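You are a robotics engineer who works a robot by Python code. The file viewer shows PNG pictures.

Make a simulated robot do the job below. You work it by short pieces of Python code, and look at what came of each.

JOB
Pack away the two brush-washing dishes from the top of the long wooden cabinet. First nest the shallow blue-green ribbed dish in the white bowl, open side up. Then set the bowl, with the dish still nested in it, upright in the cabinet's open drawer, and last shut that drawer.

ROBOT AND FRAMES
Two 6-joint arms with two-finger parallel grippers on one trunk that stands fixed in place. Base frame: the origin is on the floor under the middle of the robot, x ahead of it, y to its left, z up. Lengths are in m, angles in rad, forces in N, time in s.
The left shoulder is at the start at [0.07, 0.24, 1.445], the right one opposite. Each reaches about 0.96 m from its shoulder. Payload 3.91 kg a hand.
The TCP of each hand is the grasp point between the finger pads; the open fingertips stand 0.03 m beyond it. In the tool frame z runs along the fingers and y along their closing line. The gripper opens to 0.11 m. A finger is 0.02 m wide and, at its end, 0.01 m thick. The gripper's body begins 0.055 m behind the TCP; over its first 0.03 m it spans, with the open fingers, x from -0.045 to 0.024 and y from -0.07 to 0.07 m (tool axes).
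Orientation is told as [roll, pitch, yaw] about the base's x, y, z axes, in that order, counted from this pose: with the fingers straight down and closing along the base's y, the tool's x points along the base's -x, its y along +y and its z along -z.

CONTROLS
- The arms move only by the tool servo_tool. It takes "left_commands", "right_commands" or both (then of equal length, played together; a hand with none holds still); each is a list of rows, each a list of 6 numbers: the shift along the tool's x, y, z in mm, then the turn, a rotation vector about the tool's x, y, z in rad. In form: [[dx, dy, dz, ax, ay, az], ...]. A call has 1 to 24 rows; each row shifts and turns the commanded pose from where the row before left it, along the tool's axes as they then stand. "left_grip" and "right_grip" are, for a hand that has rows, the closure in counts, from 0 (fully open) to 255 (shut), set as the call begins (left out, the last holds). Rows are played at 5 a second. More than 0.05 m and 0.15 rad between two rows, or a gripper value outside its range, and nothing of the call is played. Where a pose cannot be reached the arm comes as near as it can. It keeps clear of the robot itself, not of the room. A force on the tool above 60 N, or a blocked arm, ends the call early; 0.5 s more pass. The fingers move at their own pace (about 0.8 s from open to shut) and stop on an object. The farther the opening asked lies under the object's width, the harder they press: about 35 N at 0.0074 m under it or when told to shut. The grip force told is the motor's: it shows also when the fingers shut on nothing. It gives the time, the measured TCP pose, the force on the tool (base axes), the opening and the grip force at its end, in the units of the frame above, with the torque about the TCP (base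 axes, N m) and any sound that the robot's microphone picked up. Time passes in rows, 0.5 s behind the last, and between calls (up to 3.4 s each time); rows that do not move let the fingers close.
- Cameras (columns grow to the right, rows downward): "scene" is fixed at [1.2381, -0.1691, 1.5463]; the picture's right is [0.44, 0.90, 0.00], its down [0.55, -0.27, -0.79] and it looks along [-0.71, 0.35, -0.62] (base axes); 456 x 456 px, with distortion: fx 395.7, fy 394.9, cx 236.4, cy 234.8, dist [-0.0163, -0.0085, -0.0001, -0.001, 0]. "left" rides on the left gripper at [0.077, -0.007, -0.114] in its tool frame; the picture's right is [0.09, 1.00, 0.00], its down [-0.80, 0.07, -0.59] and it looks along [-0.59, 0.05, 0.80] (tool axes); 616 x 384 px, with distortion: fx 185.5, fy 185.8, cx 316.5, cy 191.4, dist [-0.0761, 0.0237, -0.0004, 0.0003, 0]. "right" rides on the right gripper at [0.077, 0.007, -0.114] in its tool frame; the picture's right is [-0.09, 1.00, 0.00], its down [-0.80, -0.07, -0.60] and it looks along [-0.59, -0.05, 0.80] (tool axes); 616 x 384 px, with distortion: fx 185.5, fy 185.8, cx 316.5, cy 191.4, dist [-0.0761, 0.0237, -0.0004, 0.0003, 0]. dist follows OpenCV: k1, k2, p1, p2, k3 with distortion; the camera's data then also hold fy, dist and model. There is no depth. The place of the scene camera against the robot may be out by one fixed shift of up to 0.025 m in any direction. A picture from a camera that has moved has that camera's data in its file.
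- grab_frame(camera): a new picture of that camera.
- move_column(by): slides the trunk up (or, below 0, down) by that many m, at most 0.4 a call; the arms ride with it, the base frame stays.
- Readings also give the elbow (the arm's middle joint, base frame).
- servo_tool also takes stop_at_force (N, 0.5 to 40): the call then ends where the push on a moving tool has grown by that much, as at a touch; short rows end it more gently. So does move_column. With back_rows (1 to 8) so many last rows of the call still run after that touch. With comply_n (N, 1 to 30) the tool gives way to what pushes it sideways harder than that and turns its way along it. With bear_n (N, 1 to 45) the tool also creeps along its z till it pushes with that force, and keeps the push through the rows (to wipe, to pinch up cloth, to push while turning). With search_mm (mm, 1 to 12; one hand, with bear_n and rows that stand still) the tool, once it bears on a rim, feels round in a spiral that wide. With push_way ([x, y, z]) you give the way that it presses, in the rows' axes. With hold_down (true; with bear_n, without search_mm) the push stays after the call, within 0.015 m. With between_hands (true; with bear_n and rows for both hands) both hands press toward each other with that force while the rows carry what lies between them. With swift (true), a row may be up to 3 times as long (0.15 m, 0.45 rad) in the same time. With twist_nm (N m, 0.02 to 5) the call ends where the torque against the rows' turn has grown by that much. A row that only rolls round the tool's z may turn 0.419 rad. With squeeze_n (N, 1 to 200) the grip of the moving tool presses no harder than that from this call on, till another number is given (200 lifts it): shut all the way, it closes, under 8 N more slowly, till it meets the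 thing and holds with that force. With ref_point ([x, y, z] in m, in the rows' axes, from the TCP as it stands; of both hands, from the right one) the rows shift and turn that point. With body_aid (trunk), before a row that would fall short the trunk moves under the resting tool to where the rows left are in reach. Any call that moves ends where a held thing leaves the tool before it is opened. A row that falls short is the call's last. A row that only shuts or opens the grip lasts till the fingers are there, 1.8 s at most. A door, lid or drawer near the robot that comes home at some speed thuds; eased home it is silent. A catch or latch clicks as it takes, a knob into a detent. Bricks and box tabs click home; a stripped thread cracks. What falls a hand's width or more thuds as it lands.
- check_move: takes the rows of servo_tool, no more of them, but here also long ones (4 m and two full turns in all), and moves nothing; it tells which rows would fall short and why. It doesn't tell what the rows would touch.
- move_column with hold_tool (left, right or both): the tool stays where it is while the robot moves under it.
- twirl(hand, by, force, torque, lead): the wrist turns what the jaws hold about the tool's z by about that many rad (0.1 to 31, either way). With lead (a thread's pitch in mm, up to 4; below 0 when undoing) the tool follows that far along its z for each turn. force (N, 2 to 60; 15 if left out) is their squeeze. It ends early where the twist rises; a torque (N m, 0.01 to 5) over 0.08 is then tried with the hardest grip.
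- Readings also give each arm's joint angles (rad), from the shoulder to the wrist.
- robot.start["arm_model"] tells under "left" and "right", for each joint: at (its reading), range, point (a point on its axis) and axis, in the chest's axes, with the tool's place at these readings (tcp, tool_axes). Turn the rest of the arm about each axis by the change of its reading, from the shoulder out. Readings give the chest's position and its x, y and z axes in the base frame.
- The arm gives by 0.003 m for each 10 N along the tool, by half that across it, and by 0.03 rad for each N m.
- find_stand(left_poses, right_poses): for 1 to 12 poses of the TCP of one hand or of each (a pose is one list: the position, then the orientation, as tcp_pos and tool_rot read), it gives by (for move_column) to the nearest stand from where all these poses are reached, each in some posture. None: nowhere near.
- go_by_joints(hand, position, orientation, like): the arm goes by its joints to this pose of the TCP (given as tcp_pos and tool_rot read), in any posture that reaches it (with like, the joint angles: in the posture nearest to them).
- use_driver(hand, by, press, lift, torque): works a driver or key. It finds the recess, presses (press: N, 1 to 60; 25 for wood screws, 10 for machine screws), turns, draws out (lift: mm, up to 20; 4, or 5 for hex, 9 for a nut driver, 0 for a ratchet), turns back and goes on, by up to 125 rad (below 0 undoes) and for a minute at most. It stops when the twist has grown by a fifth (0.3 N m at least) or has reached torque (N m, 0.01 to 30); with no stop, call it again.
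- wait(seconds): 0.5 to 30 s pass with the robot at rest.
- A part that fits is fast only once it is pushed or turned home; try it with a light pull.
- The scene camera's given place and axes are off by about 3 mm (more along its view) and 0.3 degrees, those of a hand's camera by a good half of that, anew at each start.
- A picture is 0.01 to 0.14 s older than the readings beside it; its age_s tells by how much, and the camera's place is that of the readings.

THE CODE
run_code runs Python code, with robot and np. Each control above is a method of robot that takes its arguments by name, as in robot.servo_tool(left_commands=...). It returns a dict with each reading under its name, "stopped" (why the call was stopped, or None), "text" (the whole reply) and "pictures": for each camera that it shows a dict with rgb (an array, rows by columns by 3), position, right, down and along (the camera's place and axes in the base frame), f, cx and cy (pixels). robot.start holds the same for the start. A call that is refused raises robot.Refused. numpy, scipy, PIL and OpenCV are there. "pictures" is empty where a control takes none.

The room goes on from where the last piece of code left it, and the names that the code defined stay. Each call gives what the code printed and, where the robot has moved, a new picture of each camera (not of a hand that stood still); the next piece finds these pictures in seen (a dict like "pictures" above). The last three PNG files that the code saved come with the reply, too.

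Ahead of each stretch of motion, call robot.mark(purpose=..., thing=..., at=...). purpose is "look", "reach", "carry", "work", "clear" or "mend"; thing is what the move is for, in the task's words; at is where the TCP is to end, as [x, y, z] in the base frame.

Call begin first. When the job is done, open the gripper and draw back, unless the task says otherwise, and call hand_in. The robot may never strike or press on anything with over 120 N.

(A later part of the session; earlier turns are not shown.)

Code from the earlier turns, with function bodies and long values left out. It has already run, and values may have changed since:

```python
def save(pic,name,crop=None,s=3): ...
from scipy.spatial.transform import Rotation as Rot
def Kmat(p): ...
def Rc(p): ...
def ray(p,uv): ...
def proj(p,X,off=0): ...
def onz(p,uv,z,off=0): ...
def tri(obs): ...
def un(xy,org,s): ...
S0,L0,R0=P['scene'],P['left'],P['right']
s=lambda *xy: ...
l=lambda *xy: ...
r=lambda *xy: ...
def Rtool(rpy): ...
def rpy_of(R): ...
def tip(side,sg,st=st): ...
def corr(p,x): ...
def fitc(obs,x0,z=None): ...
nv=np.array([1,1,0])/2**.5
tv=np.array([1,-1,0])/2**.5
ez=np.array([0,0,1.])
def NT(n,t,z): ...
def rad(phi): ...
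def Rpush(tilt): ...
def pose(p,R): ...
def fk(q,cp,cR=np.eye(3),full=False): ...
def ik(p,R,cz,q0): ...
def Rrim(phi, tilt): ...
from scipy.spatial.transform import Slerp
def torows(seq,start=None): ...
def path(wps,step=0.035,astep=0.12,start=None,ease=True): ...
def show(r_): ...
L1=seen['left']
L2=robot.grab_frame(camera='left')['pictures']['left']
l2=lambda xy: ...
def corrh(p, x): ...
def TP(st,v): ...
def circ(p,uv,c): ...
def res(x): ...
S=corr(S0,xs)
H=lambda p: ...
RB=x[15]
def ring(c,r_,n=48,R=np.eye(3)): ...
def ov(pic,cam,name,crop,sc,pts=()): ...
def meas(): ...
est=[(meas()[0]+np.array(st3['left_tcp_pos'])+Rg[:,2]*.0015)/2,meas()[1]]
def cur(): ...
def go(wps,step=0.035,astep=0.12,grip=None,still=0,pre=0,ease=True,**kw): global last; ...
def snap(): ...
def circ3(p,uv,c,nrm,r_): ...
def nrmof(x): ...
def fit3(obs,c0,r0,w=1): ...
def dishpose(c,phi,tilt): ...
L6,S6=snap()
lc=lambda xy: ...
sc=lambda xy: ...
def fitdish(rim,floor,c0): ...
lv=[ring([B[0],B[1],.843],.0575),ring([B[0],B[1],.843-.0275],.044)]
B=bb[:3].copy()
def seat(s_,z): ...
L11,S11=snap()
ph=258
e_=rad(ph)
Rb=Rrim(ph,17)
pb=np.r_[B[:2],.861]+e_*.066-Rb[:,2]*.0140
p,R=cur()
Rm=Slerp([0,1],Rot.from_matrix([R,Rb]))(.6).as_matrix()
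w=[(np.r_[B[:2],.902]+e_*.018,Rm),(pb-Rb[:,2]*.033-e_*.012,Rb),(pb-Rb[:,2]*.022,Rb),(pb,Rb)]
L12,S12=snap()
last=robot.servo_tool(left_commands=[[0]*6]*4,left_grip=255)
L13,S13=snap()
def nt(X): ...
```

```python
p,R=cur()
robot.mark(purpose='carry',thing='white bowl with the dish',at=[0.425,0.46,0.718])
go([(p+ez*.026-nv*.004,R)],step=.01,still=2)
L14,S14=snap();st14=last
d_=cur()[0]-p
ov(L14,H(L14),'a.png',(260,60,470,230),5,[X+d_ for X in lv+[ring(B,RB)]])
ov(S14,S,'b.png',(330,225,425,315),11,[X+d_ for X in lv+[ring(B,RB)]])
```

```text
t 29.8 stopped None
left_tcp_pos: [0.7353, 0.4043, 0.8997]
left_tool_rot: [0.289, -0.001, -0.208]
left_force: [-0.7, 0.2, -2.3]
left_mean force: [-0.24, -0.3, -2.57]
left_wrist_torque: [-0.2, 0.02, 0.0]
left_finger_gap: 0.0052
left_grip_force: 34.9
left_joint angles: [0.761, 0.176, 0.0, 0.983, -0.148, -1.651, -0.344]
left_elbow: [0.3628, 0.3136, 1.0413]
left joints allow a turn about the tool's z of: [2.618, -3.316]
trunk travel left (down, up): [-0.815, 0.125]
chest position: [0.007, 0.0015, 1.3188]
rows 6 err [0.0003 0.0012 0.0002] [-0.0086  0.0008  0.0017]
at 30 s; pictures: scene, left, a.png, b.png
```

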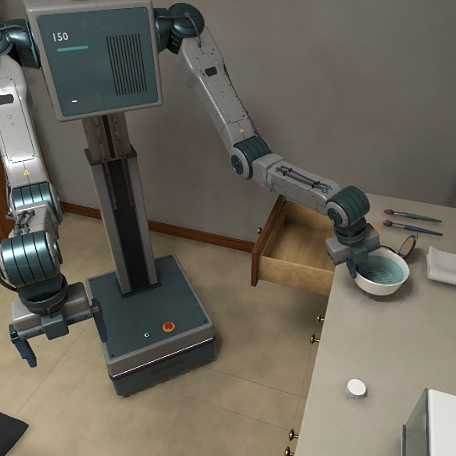

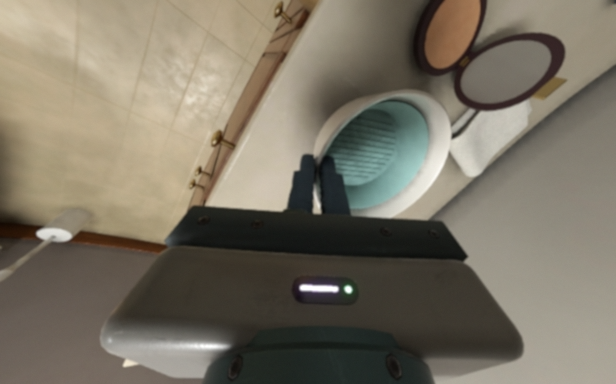

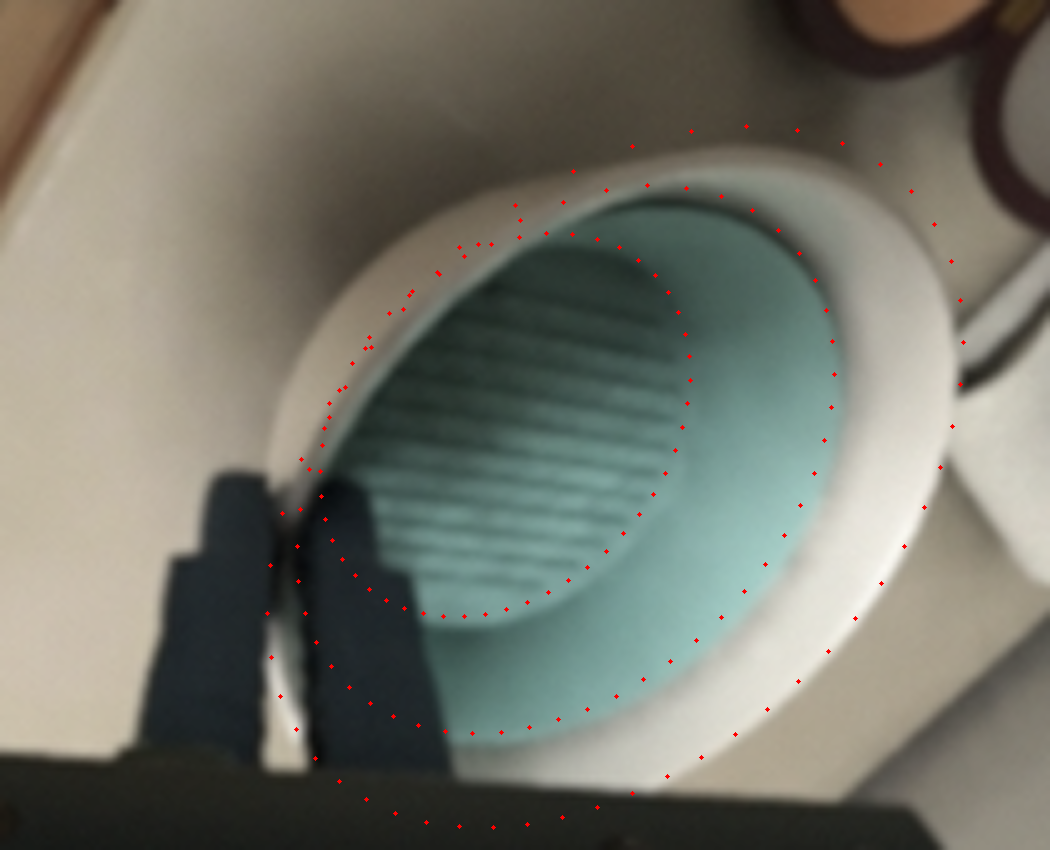

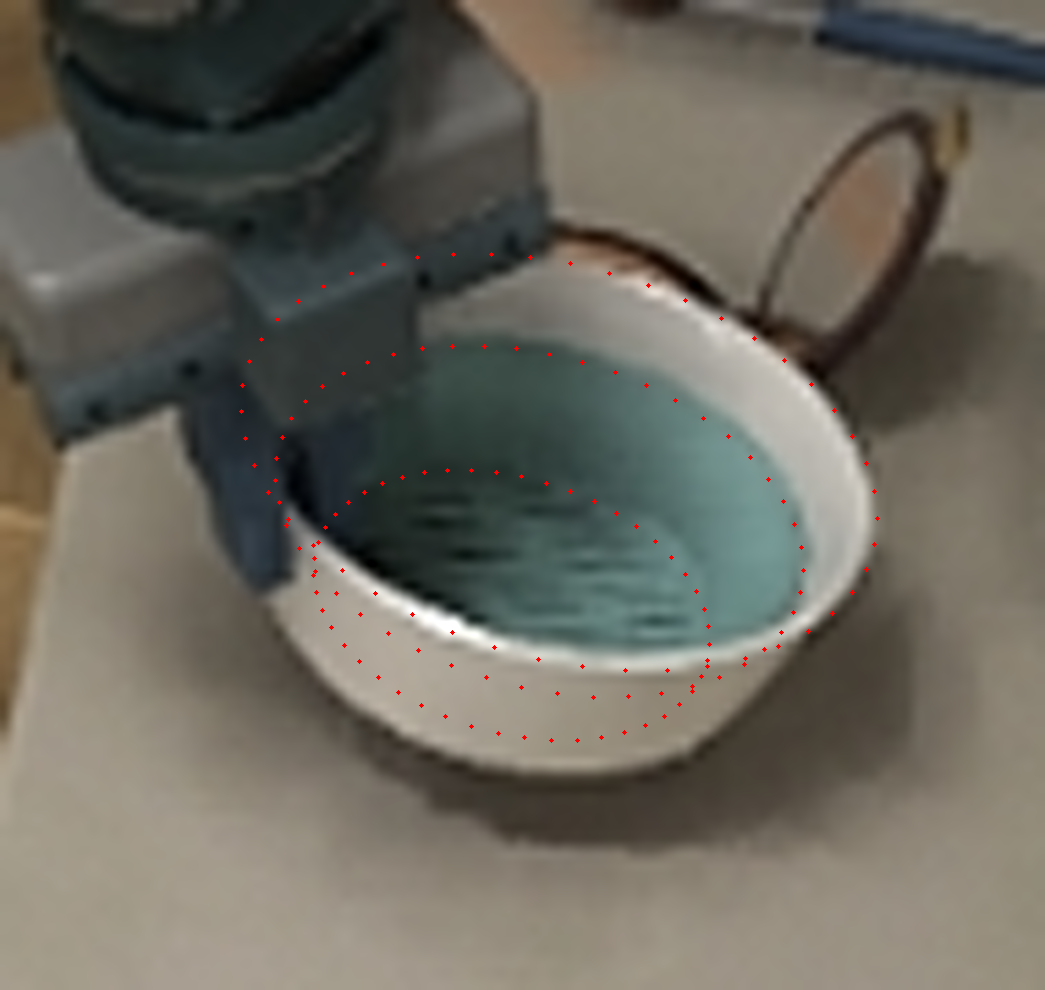

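```python
p,R=cur()
bT=R.T@(B+d_+[.0015,0,-.0005]-p);print(bT)
def bowlpose(c,phi,tilt=17): R=Rrim(phi,tilt);return (np.array(c)-R@bT,R)
w=[bowlpose(NT(.765,.10,.891),268),bowlpose(NT(.670,-.05,.884),281),bowlpose(NT(.658,-.088,.835),285),bowlpose(NT(.658,-.09,.728),285)]
print(bowlpose(NT(.658,-.09,.707),285)[0])
for p_,R_ in path(w,.028,.1):
    c=nt(p_+R_@bT)[0];body=nt([p_+R_@[x,y,-.055] for x in(-.045,.024) for y in(-.07,.07)])
    print(c,body[:,0].min().round(3),body[:,0].max().round(3),body[:,2].min().round(3))
    assert c[0]+.069<.745 or c[2]-.064>.815
robot.mark(purpose='carry',thing='white bowl with the dish',at=[float(v) for v in bowlpose(NT(.658,-.09,.707),285)[0]])
go(w,step=.028,astep=.1,still=1)
L15,S15=snap();st15=last
p,R=cur()
ov(L15,H(L15),'a.png',(160,0,560,260),3,[ring(p+R@bT,RB)])
ov(S15,S,'b.png',(245,180,355,300),9,[ring(p+R@bT,RB)])
```

```text
[-0.0018  0.063   0.0317]
[0.4179 0.4613 0.7189]
[0.8535 0.1879 0.8882] 0.713 0.862 0.933
[0.8321 0.1673 0.8894] 0.694 0.843 0.934
[0.8111 0.1465 0.8902] 0.675 0.823 0.934
[0.7904 0.1257 0.8908] 0.658 0.804 0.935
[0.7699 0.1049 0.891 ] 0.64 0.785 0.935
[0.7496 0.083  0.8909] 0.623 0.767 0.935
[0.7305 0.0577 0.8905] 0.607 0.749 0.935
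[0.7129 0.0306 0.8897] 0.593 0.733 0.934
[0.6971 0.0034 0.8885] 0.581 0.719 0.933
[ 0.6835 -0.0223  0.8868] 0.572 0.707 0.931
[ 0.6725 -0.0447  0.8847] 0.565 0.697 0.929
[ 0.6645 -0.0652  0.8749] 0.56 0.691 0.919
[ 0.6594 -0.0838  0.849 ] 0.559 0.687 0.893
[ 0.658  -0.0885  0.8236] 0.559 0.686 0.868
[ 0.658  -0.0892  0.7984] 0.559 0.686 0.842
[ 0.658  -0.0897  0.7715] 0.559 0.686 0.816
[ 0.658  -0.09    0.7429] 0.559 0.686 0.787
[ 0.658 -0.09   0.728] 0.559 0.686 0.772
Traceback (most recent call last):
  File "code31", line 12, in <module>
    go(w,step=.028,astep=.1,still=1)
    ~~^^^^^^^^^^^^^^^^^^^^^^^^^^^^^^
  File "code16", line 10, in go
    assert 'every row is in reach' in ck,ck
           ^^^^^^^^^^^^^^^^^^^^^^^^^^^^^
AssertionError: left hand would fall short: row 9 (row 9: joint 5 at its end (1 is at the shoulder); short by 0.02 m and 0.035 rad; another posture of the arm reaches the last pose; with body_aid the robot looks for a place from which the rows are in reach)
at 30 s; pictures: scene
```

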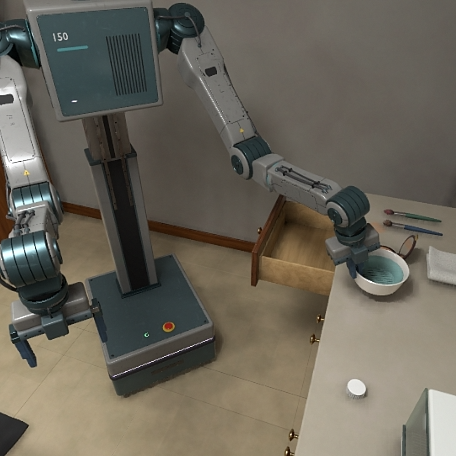

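```python
w=[bowlpose(NT(.765,.09,.890),258),bowlpose(NT(.670,-.055,.883),260),bowlpose(NT(.658,-.088,.835),270),bowlpose(NT(.658,-.09,.728),284)]
q=last['left_joint angles']
for p_,R_ in path(w,.028,.1):
    c=nt(p_+R_@bT)[0];body=nt([p_+R_@[x,y,-.055] for x in(-.045,.024) for y in(-.07,.07)])
    q,e,el=ik(p_,R_,1.319,q)
    print(c,body[:,0].min().round(3),body[:,0].max().round(3),body[:,2].min().round(3),q.round(2))
    assert c[0]+.069<.745 or c[2]-.064>.815
go(w,step=.028,astep=.1,still=1)
L15,S15=snap();st15=last
p,R=cur()
ov(L15,H(L15),'a.png',(160,0,560,260),3,[ring(p+R@bT,RB)])
ov(S15,S,'b.png',(245,180,355,300),9,[ring(p+R@bT,RB)])
```

```text
[0.855  0.1885 0.888 ] 0.713 0.863 0.932 [ 0.73  0.18  0.    1.02 -0.14 -1.67 -0.34]
[0.8364 0.1692 0.8889] 0.694 0.844 0.933 [ 0.65  0.19  0.    1.16 -0.13 -1.73 -0.35]
[0.8182 0.1496 0.8894] 0.676 0.826 0.934 [ 0.58  0.21  0.    1.28 -0.11 -1.78 -0.34]
[0.8003 0.1299 0.8898] 0.658 0.808 0.934 [ 0.51  0.23  0.    1.39 -0.08 -1.82 -0.34]
[0.7826 0.1101 0.8899] 0.641 0.791 0.934 [ 0.45  0.25  0.    1.49 -0.06 -1.86 -0.33]
[0.7652 0.0902 0.89  ] 0.623 0.773 0.934 [ 0.38  0.27  0.    1.58 -0.03 -1.89 -0.31]
[0.7472 0.0682 0.8899] 0.606 0.755 0.934 [ 0.32  0.3   0.    1.67  0.01 -1.92 -0.29]
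[0.7289 0.0436 0.8895] 0.588 0.737 0.933 [ 0.25  0.34  0.    1.76  0.05 -1.94 -0.25]
[0.7113 0.0181 0.8887] 0.57 0.72 0.933 [ 0.17  0.39  0.    1.84  0.11 -1.95 -0.2 ]
[ 0.6954 -0.0069  0.8876] 0.555 0.704 0.932 [ 0.1   0.45  0.    1.92  0.17 -1.95 -0.15]
[ 0.6822 -0.0296  0.886 ] 0.542 0.691 0.93 [ 0.03  0.51  0.    1.97  0.23 -1.94 -0.09]
[ 0.6727 -0.0485  0.884 ] 0.533 0.682 0.928 [-0.03  0.56  0.    2.01  0.29 -1.91 -0.04]
[ 0.6656 -0.0663  0.8758] 0.529 0.677 0.92 [-0.08  0.6   0.    2.02  0.32 -1.89  0.04]
[ 0.6597 -0.0839  0.8474] 0.53 0.675 0.891 [-0.12  0.59  0.    1.97  0.3  -1.83  0.11]
[ 0.6569 -0.0902  0.821 ] 0.534 0.676 0.865 [-0.12  0.55  0.    1.91  0.26 -1.79  0.15]
[ 0.6552 -0.0932  0.7954] 0.538 0.677 0.839 [-0.12  0.51  0.    1.84  0.22 -1.75  0.18]
[ 0.6546 -0.0943  0.7691] 0.544 0.679 0.813 [-0.1   0.47  0.    1.76  0.18 -1.71  0.21]
[ 0.6562 -0.0924  0.7419] 0.552 0.682 0.786 [-0.08  0.43  0.    1.67  0.15 -1.66  0.24]
[ 0.658 -0.09   0.728] 0.557 0.685 0.772 [-0.06  0.41  0.    1.62  0.13 -1.63  0.25]
t 34.2 stopped None
left_tcp_pos: [0.4157, 0.4613, 0.7385]
left_tool_rot: [0.3, -0.007, 0.239]
left_force: [-0.3, 0.8, -2.3]
left_wrist_torque: [-0.16, -0.05, -0.01]
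left_finger_gap: 0.0052
left_grip_force: 35.2
left_joint angles: [-0.065, 0.419, 0.0, 1.628, 0.126, -1.627, 0.26]
left_elbow: [0.0654, 0.4061, 0.9458]
left joints allow a turn about the tool's z of: [3.142, -2.618]
trunk travel left (down, up): [-0.815, 0.125]
chest position: [0.0042, 0.002, 1.3191]
rows 20 err [-0.0011  0.0003 -0.0014] [ 0.0049 -0.006  -0.0053]
at 34 s; pictures: scene, left, a.png, b.png
```

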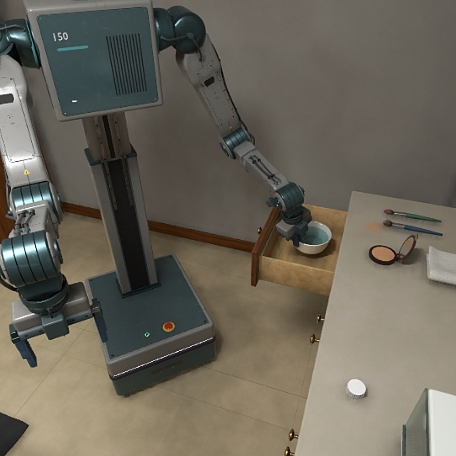

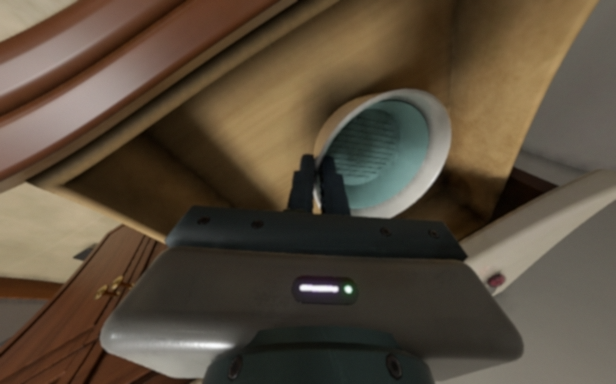

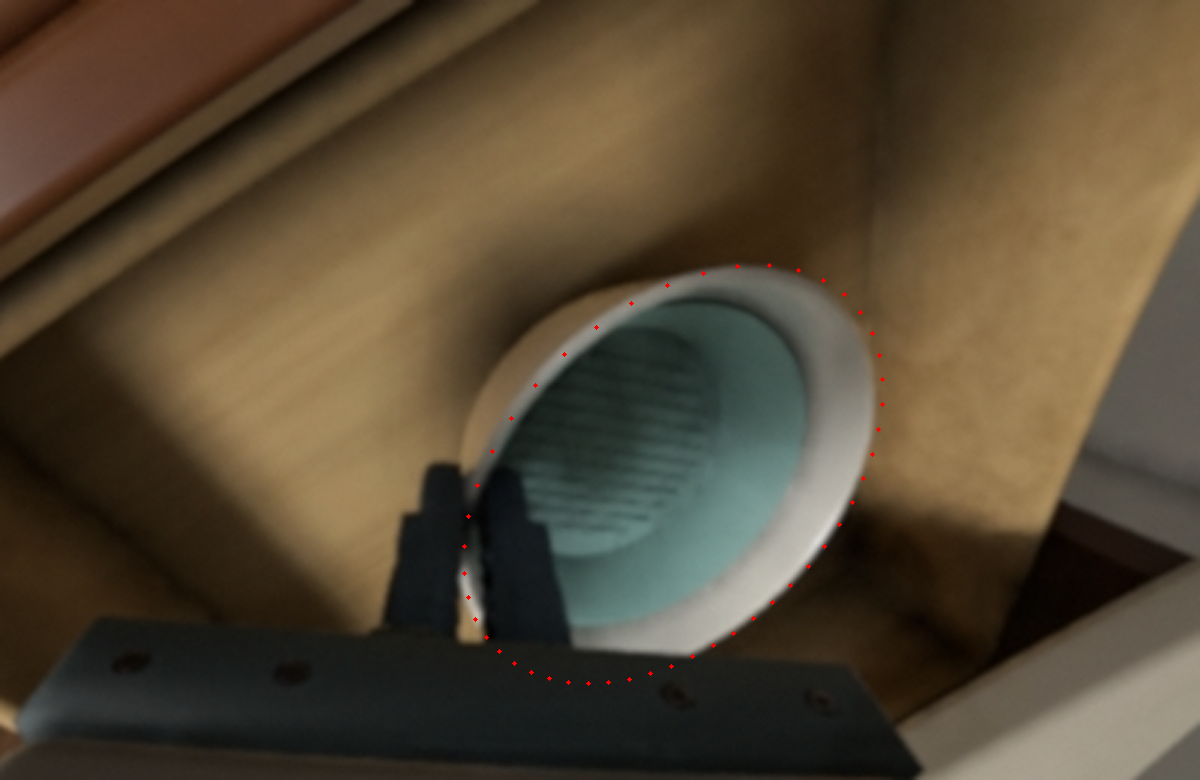

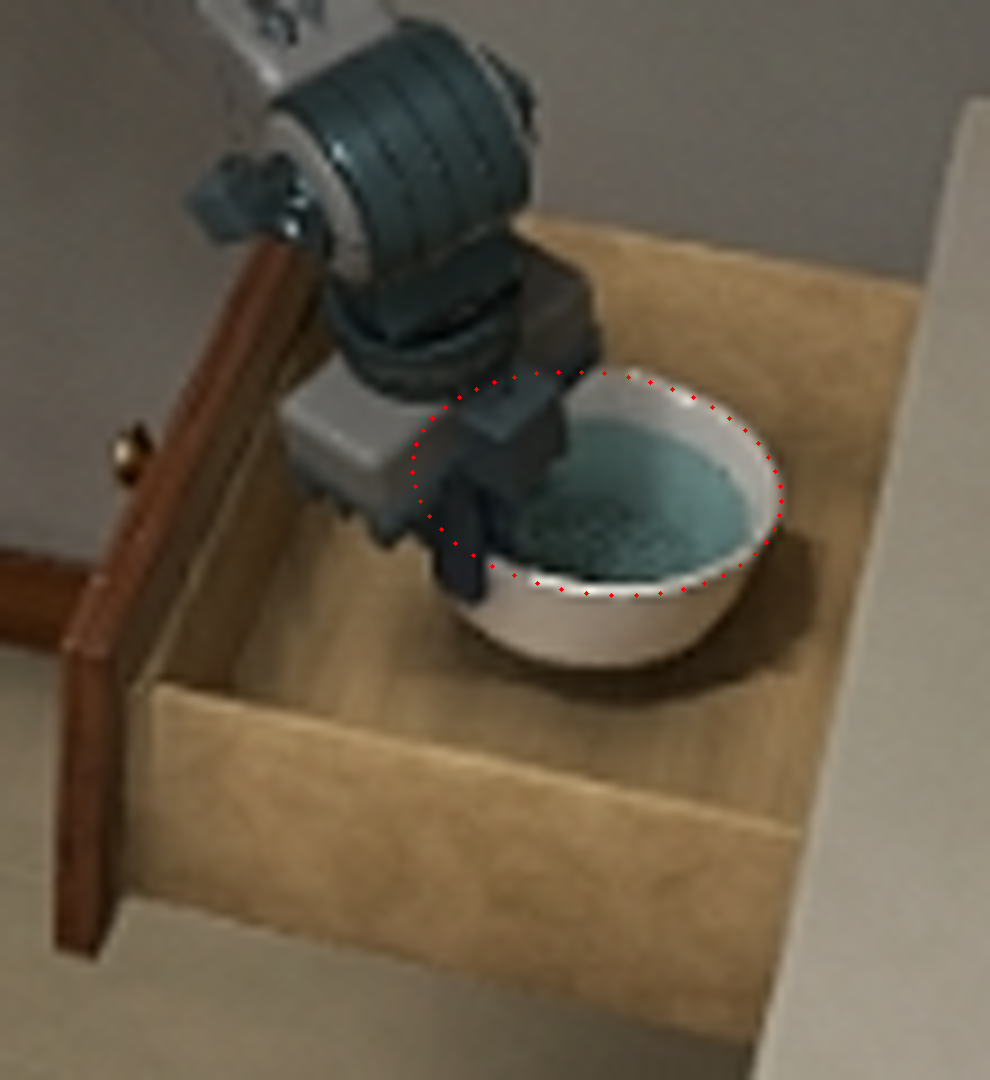

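```python
p,R=cur()
go([(p-ez*.028,R)],step=.0035,ease=False,stop_at_force=2.5)
L16,S16=snap();st16=last
p,R=cur();print(p+R@bT)
ov(L16,H(L16),'a.png',(160,0,560,260),3,[ring(p+R@bT,RB)])
ov(S16,S,'b.png',(245,180,355,300),9,[ring(p+R@bT,RB)])
```

```text
t 36.7 stopped stopped in row 9 (left hand): the force on the tool changed by as much as was asked; the commanded pose now lies on the row's line, as far along as the tool got
left_tcp_pos: [0.4167, 0.462, 0.7151]
left_tool_rot: [0.3, -0.007, 0.239]
left_force: [-0.9, 0.3, -4.2]
left_wrist_torque: [-0.2, -0.04, 0.03]
left_finger_gap: 0.0052
left_grip_force: 35.5
left_joint angles: [-0.061, 0.396, 0.0, 1.567, 0.105, -1.571, 0.251]
left_elbow: [0.0669, 0.3991, 0.94]
left joints allow a turn about the tool's z of: [3.142, -2.618]
trunk travel left (down, up): [-0.815, 0.125]
chest position: [0.0043, 0.0022, 1.3191]
stopped in row 9 (left hand): the force on the tool changed by as much as was asked; the commanded pose now lies on the row's line, as far along as the tool got
rows 9 err [0.0004 0.0009 0.0038] [ 0.0029 -0.0036 -0.0032]
[0.402  0.53   0.7034]
at 37 s; pictures: scene, left, a.png, b.png
```

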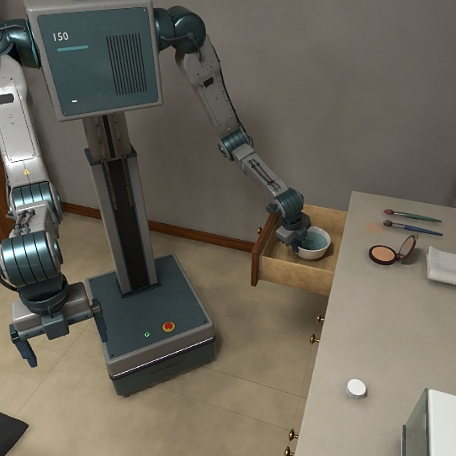

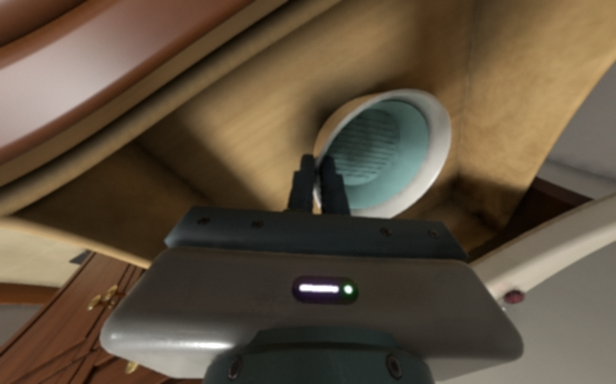

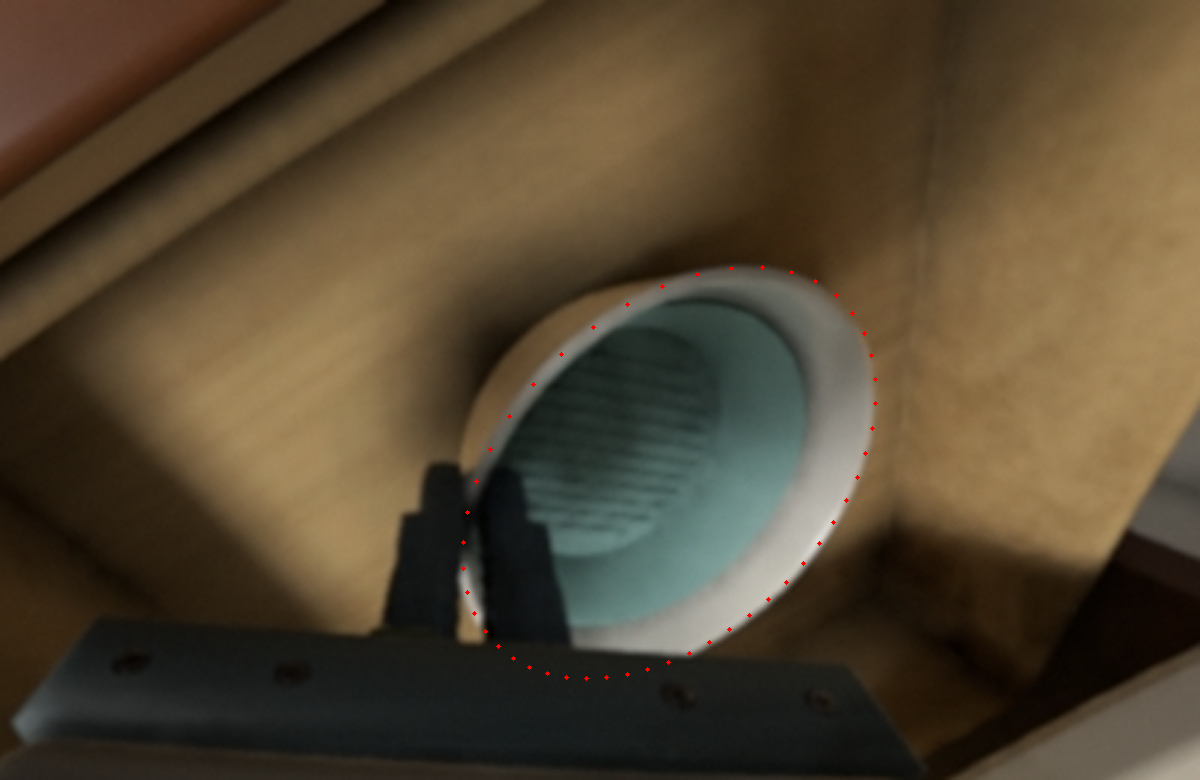

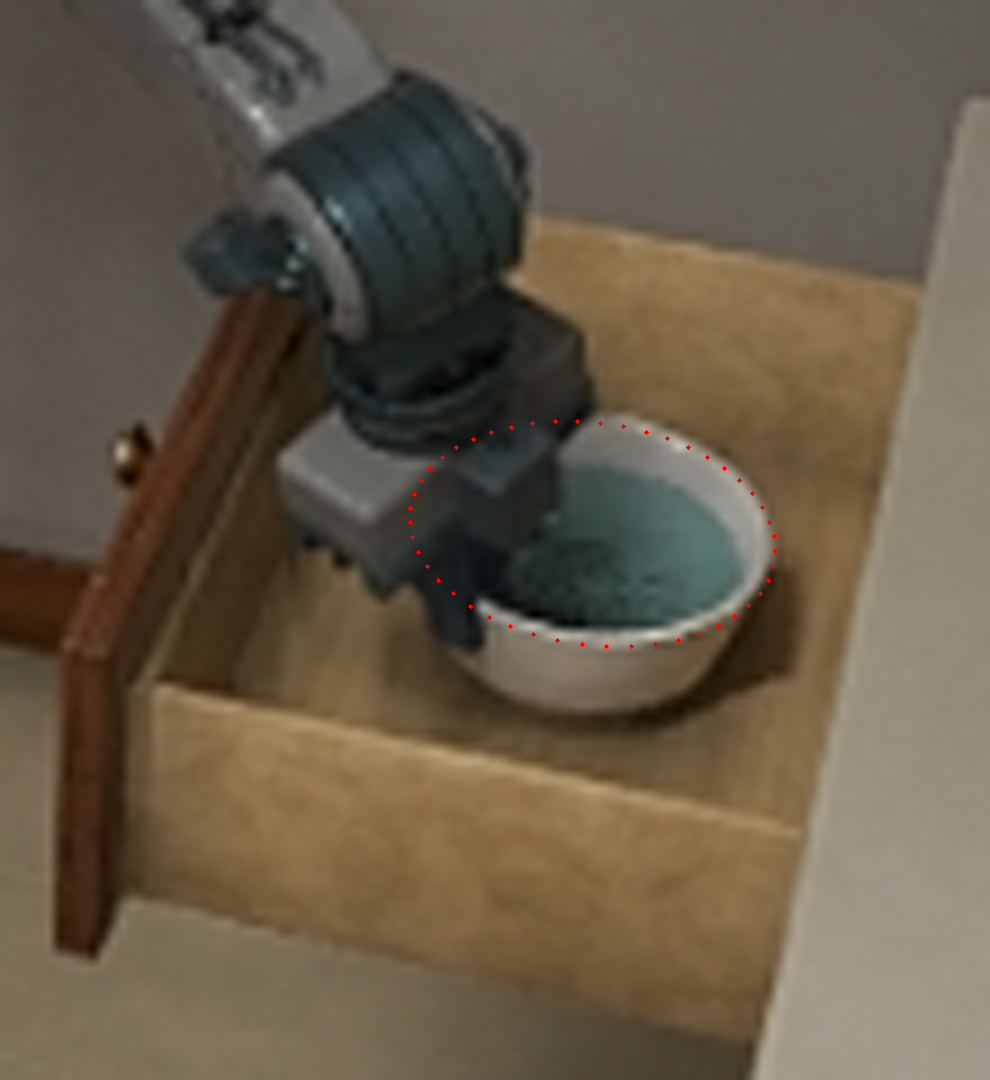

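```python
p,R=cur()
go([(p-ez*.002,R)],step=.003,ease=False,still=2)
X,e=tri([(S,s(422,845)),(H(L1),un((1075,713),(0,0),4)),(H(L12),(210,143)),(H(L2),(226,124)),(H(L6),(250,182))]);print(nt(X),e)
X,e=tri([(S,s(453,743)),(H(L1),un((1070,250),(0,0),4)),(H(L14),(278,10))]);print(nt(X),e)
print(Rot.from_matrix(Rpush(55)).as_matrix())
```

```text
t 37.3 stopped None
left_tcp_pos: [0.4165, 0.4615, 0.7148]
left_tool_rot: [0.307, -0.007, 0.24]
left_force: [-0.5, 0.7, 2.2]
left_mean force: [-0.61, 0.17, 0.62]
left_wrist_torque: [-0.01, 0.05, 0.03]
left_finger_gap: 0.0052
left_grip_force: 34.8
left_joint angles: [-0.058, 0.391, 0.0, 1.562, 0.093, -1.571, 0.25]
left_elbow: [0.0716, 0.3981, 0.9418]
left joints allow a turn about the tool's z of: [3.142, -2.618]
trunk travel left (down, up): [-0.815, 0.125]
chest position: [0.0044, 0.0003, 1.3191]
rows 3 err [-0.0002 -0.0005  0.0017] [0.0068 0.0017 0.001 ]
[[0.7402 0.3182 0.7007]] [0.0007, 0.0018, 0.0011, 0.0013, 0.0007]
[[0.741  0.0997 0.5345]] [0.0013, 0.0015, 0.0012]
[[-0.4056 -0.7071  0.5792]
 [-0.4056  0.7071  0.5792]
 [-0.8192  0.     -0.5736]]
at 37 s; pictures: scene
```

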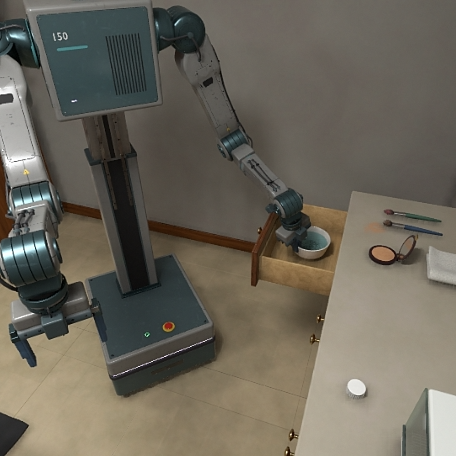

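```python
p,R=cur();Bd=p+R@bT;print(Bd)
Rp=Rpush(52)
def pushpose(n,z=.712): return (NT(n,-.081,z)-Rp@[-.01,0,.03],Rp)
sl=Slerp([0,1],Rot.from_matrix([R,Rp]))
w1=[(p-R[:,2]*.03,R),(NT(.60,-.045,.815),sl(.12).as_matrix())]
w2=[(NT(.52,-.065,.832),sl(.4).as_matrix()),(NT(.445,-.081,.79),sl(.8).as_matrix()),pushpose(.468,.722),pushpose(.497)]
hp=np.array([[x,y,z] for x in(-.01,.01) for y in(-.04,-.015,.015,.04) for z in(.03,0,-.03)]+[[x,y,-.055] for x in(-.045,.024) for y in(-.07,.07)]+[[.095,0,-.10]])
def boxd(X,lo,hi): return np.linalg.norm(np.maximum(0,np.maximum(np.array(lo)-X,X-np.array(hi))),axis=1).min()
q=last['left_joint angles']
for p_,R_ in path(w1+w2+[pushpose(.775)],.035,.12):
    X=nt(p_+hp@R_.T);q,e,el=ik(p_,R_,1.319,q)
    print(nt(p_)[0],'front',boxd(X,[.509,-.28,.62],[.527,.115,.771]).round(3),'top',boxd(X,[.758,-.3,.772],[1.2,1,.8]).round(3),q.round(2),el.round(2))
print(robot.check_move(left_commands=torows(w1+w2+[pushpose(.78)]))['text'])
```

```text
[0.4019 0.5299 0.7023]
[ 0.6178 -0.0262  0.73  ] front 0.027 top 0.076 [-0.05  0.39  0.    1.59  0.09 -1.61  0.25] [0.07 0.4  0.94]
[ 0.6148 -0.0267  0.7645] front 0.034 top 0.09 [-0.08  0.42  0.    1.71  0.12 -1.67  0.29] [0.06 0.41 0.95]
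[ 0.6072 -0.0369  0.8006] front 0.056 top 0.118 [-0.13  0.49  0.    1.84  0.18 -1.71  0.37] [0.04 0.43 0.96]
[ 0.5942 -0.0486  0.8187] front 0.051 top 0.131 [-0.2   0.54  0.    1.94  0.2  -1.69  0.47] [0.02 0.45 0.97]
[ 0.5611 -0.0574  0.8277] front 0.027 top 0.165 [-0.32  0.54  0.    2.07  0.14 -1.63  0.6 ] [-0.02  0.45  0.98]
[ 0.5243 -0.0641  0.8319] front 0.021 top 0.202 [-0.44  0.49  0.    2.17  0.01 -1.55  0.69] [-0.07  0.43  0.98]
[ 0.4972 -0.0702  0.8287] front 0.024 top 0.229 [-0.54  0.42  0.    2.22 -0.13 -1.44  0.76] [-0.11  0.41  0.99]
[ 0.4713 -0.0761  0.8177] front 0.028 top 0.255 [-0.64  0.31  0.    2.23 -0.29 -1.28  0.83] [-0.14  0.37  0.99]
[ 0.4517 -0.0801  0.8016] front 0.032 top 0.275 [-0.71  0.21  0.    2.19 -0.46 -1.11  0.93] [-0.17  0.33  1.  ]
[ 0.4429 -0.081   0.7803] front 0.035 top 0.284 [-0.74  0.14  0.    2.11 -0.62 -0.95  1.07] [-0.19  0.3   1.01]
[ 0.4386 -0.081   0.742 ] front 0.04 top 0.292 [-0.72  0.08  0.    1.96 -0.84 -0.79  1.31] [-0.18  0.27  1.  ]
[ 0.456 -0.081  0.724] front 0.023 top 0.278 [-0.68  0.1   0.    1.88 -0.9  -0.76  1.41] [-0.17  0.28  0.99]
[ 0.4905 -0.081   0.7226] front 0.0 top 0.245 [-0.62  0.18  0.    1.85 -0.82 -0.79  1.4 ] [-0.15  0.31  0.98]
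[ 0.5234 -0.081   0.7226] front 0.0 top 0.213 [-0.57  0.24  0.    1.82 -0.74 -0.81  1.39] [-0.13  0.34  0.97]
[ 0.5566 -0.081   0.7226] front 0.0 top 0.182 [-0.52  0.3   0.    1.78 -0.68 -0.81  1.37] [-0.11  0.36  0.97]
[ 0.59   -0.081   0.7226] front 0.005 top 0.151 [-0.46  0.35  0.    1.73 -0.61 -0.81  1.36] [-0.08  0.38  0.97]
[ 0.6238 -0.081   0.7226] front 0.022 top 0.12 [-0.41  0.4   0.    1.68 -0.55 -0.81  1.35] [-0.06  0.4   0.97]
[ 0.6579 -0.081   0.7226] front 0.0 top 0.092 [-0.35  0.44  0.    1.62 -0.49 -0.79  1.33] [-0.04  0.42  0.96]
[ 0.6925 -0.081   0.7226] front 0.028 top 0.07 [-0.28  0.47  0.    1.54 -0.44 -0.76  1.3 ] [-0.01  0.43  0.96]
[ 0.7275 -0.081   0.7226] front 0.063 top 0.046 [-0.22  0.5   0.    1.46 -0.39 -0.73  1.27] [0.01 0.44 0.96]
[ 0.7452 -0.081   0.7226] front 0.081 top 0.028 [-0.18  0.51  0.    1.42 -0.37 -0.71  1.25] [0.03 0.44 0.97]
every row is in reach
at 37 s; pictures: scene
```

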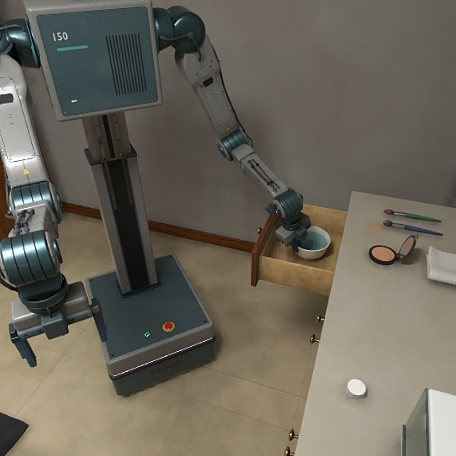

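```python
robot.mark(purpose='clear',thing='white bowl with the dish',at=[float(v) for v in w1[-1][0]])
go(w1,step=.03,grip=145,pre=3)
L17,S17=snap();st17=last
rr=[ring(Bd+ez*.001,RB),ring(Bd-ez*.017,.0575),ring(Bd-ez*.045,.044)]
ov(L17,H(L17),'a.png',(260,40,470,230),5,rr)
ov(S17,S,'b.png',(245,180,355,300),9,rr)
```

```text
t 41.0 stopped None
left_tcp_pos: [0.3917, 0.4562, 0.815]
left_tool_rot: [0.29, -0.117, 0.293]
left_force: [0.0, 0.0, 1.0]
left_wrist_torque: [0.0, 0.01, -0.03]
left_finger_gap: 0.0479
left_grip_force: 0.1
left_joint angles: [-0.175, 0.541, 0.0, 1.92, 0.218, -1.719, 0.445]
left_elbow: [0.0287, 0.4507, 0.9696]
left joints allow a turn about the tool's z of: [3.316, -2.443]
trunk travel left (down, up): [-0.815, 0.125]
chest position: [0.0048, 0.0013, 1.3184]
rows 8 err [-0.0007  0.0001  0.    ] [-0.0072  0.0008  0.0083]
at 41 s; pictures: scene, left, a.png, b.png
```

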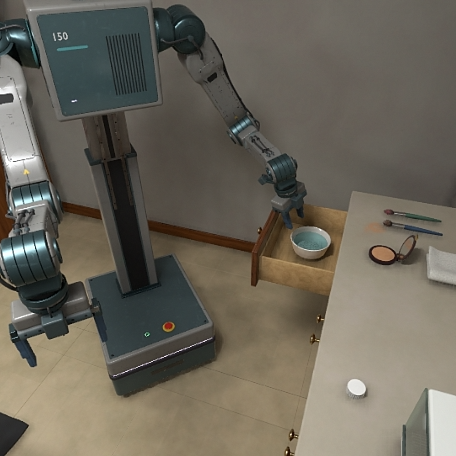

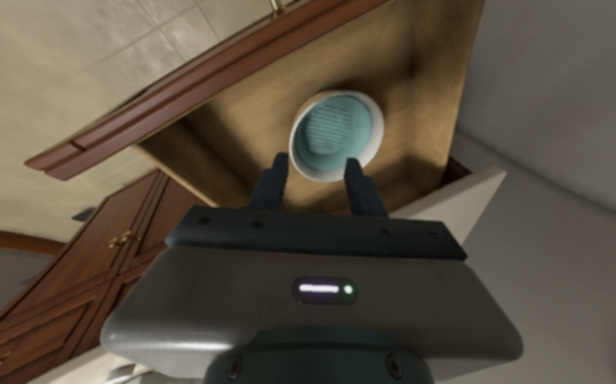

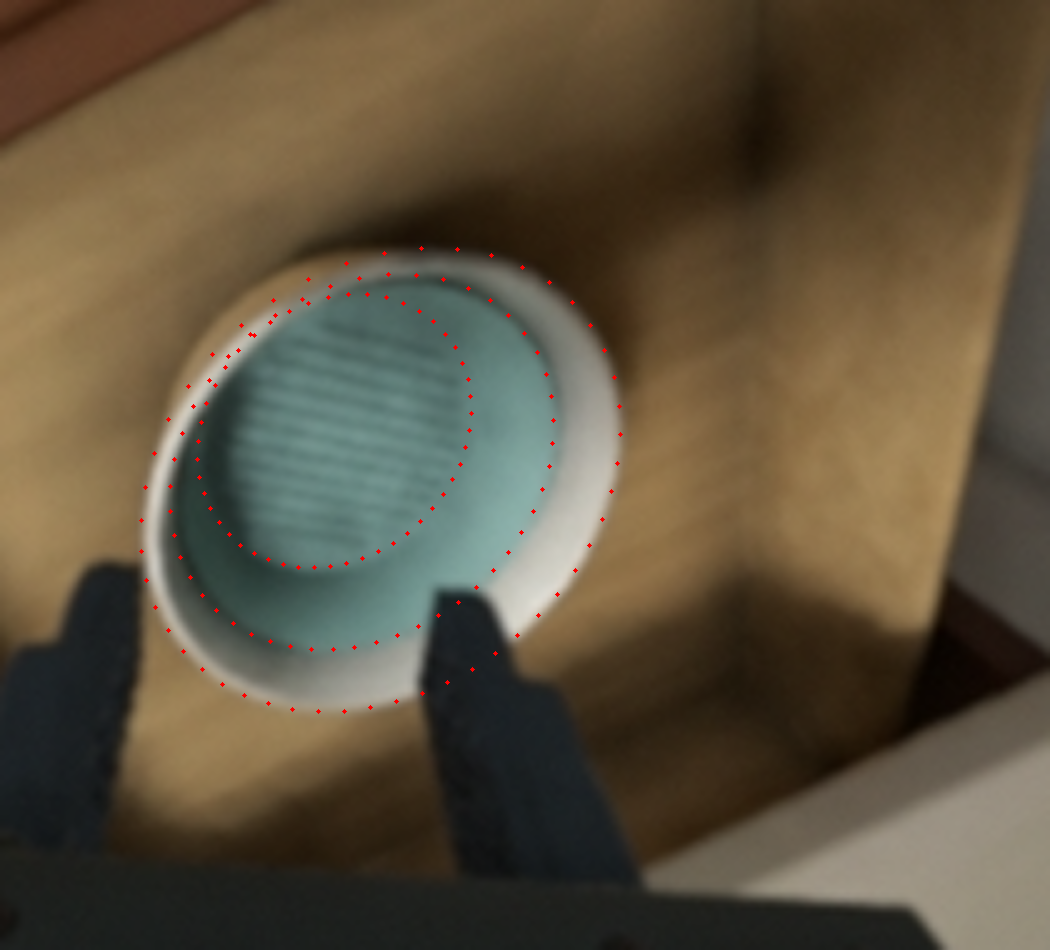

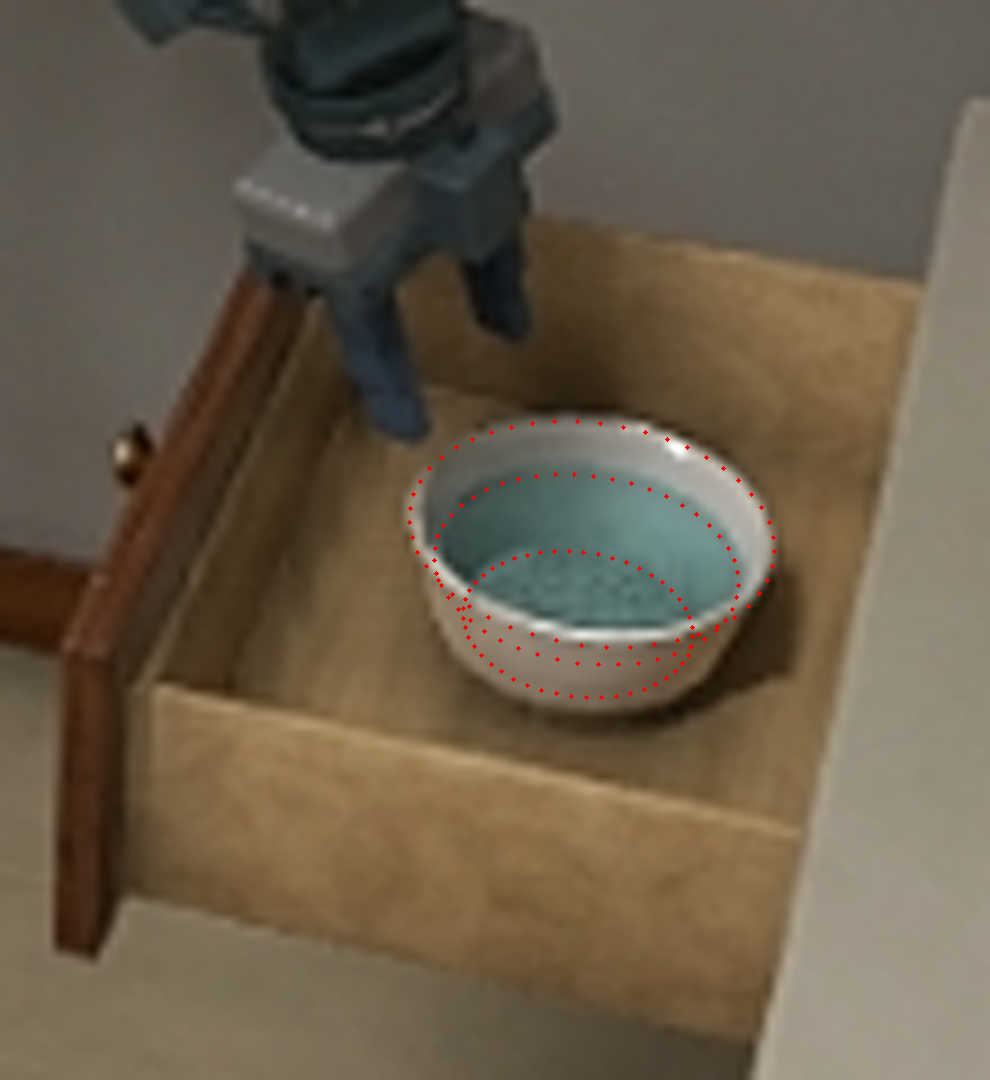

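```python
robot.mark(purpose='reach',thing='open drawer',at=[float(v) for v in w2[-1][0]])
go(w2,step=.03,astep=.11)
L18,S18=snap();st18=last
kn=[NT(.4815,-.081,.702)[None]]
ov(L18,H(L18),'a.png',(160,20,480,240),3,kn)
ov(S18,S,'b.png',(195,150,355,300),7,kn)
```

```text
t 44.2 stopped None
left_tcp_pos: [0.2734, 0.3893, 0.7238]
left_tool_rot: [-0.002, -0.906, 0.789]
left_force: [-0.3, 0.3, -0.4]
left_wrist_torque: [-0.04, 0.02, -0.01]
left_finger_gap: 0.0479
left_grip_force: 0.0
left_joint angles: [-0.663, 0.136, 0.0, 1.876, -0.867, -0.773, 1.412]
left_elbow: [-0.163, 0.2957, 0.9883]
left joints allow a turn about the tool's z of: [4.363, -1.571]
trunk travel left (down, up): [-0.815, 0.125]
chest position: [0.0021, 0.0003, 1.3194]
rows 11 err [0.0003 0.0017 0.0012] [-0.002   0.0002  0.002 ]
at 44 s; pictures: scene, left, a.png, b.png
```

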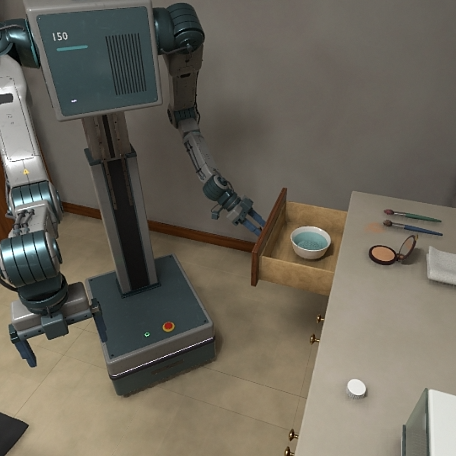

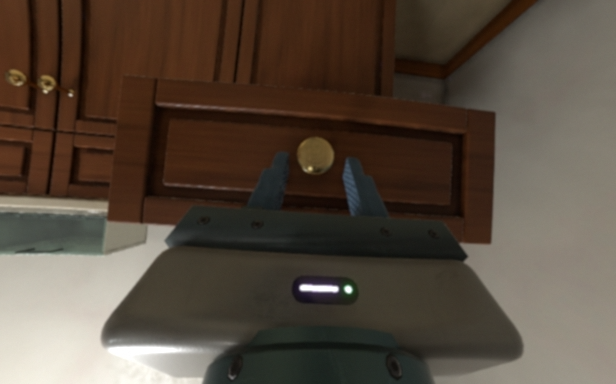

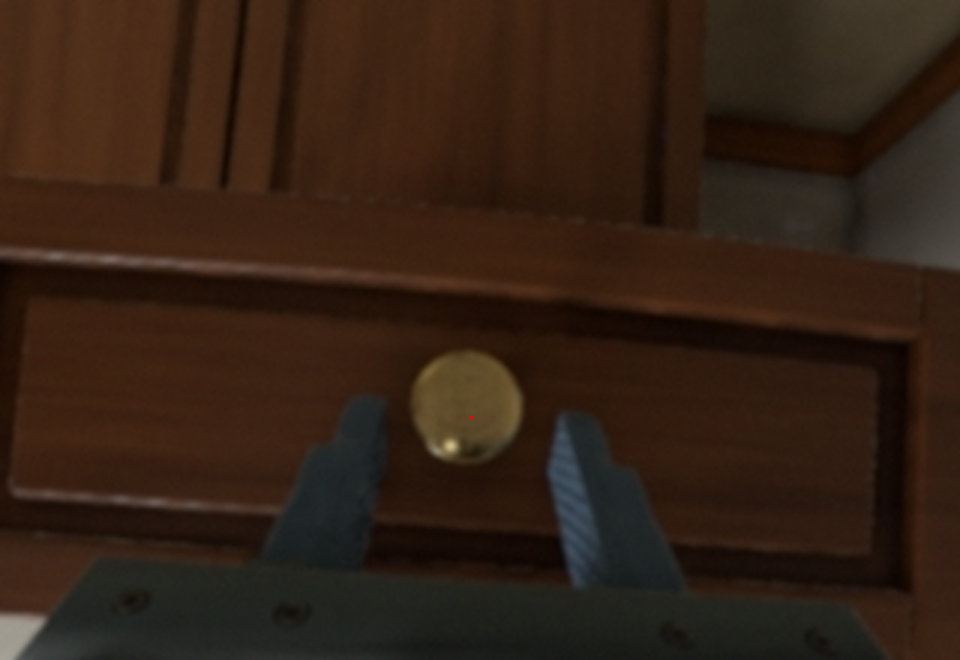

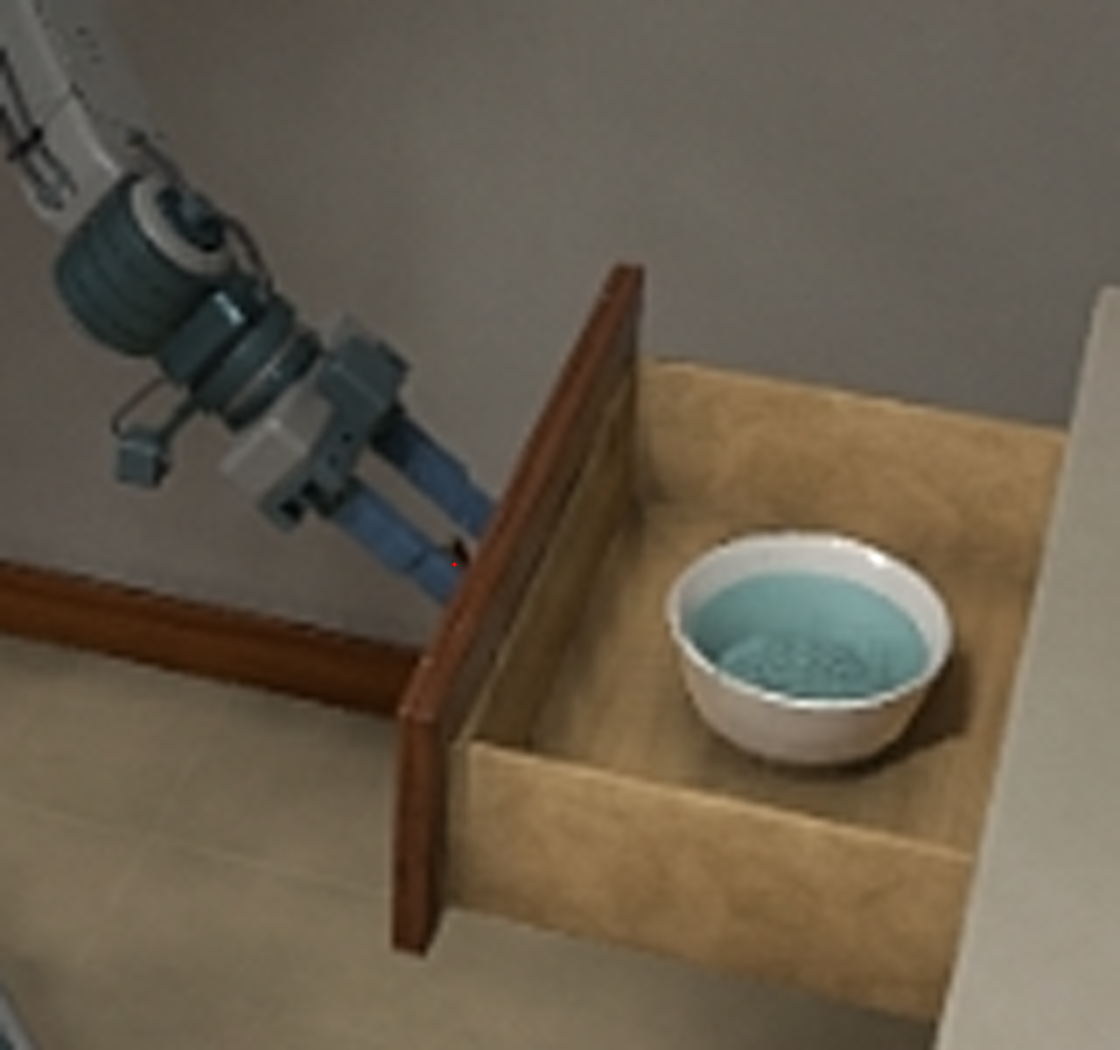

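```python
p,R=cur()
steps=np.array([5,5,5,7,10,13]+[15]*12+[12,8,5])/1000;print(steps.sum())
seq=[(p+nv*d,R) for d in np.cumsum(steps)]
rows=torows(seq);print(robot.check_move(left_commands=rows)['text'])
robot.mark(purpose='work',thing='open drawer',at=[float(v) for v in pushpose(.772)[0]])
last=robot.servo_tool(left_commands=rows);show(last)
est[0]=(meas()[0]+seq[-1][0])/2 if not last['stopped'] else meas()[0]
print(nt(TP(last,[-.01,0,.03])))
```

```text
0.25
every row is in reach
t 48.9 stopped None
left_tcp_pos: [0.451, 0.5643, 0.7214]
left_tool_rot: [-0.002, -0.904, 0.787]
left_force: [-1.7, -1.9, -1.0]
left_wrist_torque: [-0.06, 0.06, -0.04]
left_finger_gap: 0.0476
left_grip_force: 0.2
left_joint angles: [-0.237, 0.497, 0.0, 1.494, -0.401, -0.744, 1.278]
left_elbow: [0.0068, 0.4348, 0.9665]
left joints allow a turn about the tool's z of: [4.189, -1.745]
trunk travel left (down, up): [-0.815, 0.125]
chest position: [0.0041, 0.001, 1.3187]
[[ 0.7477 -0.0801  0.7107]]
at 49 s; pictures: scene, left
```

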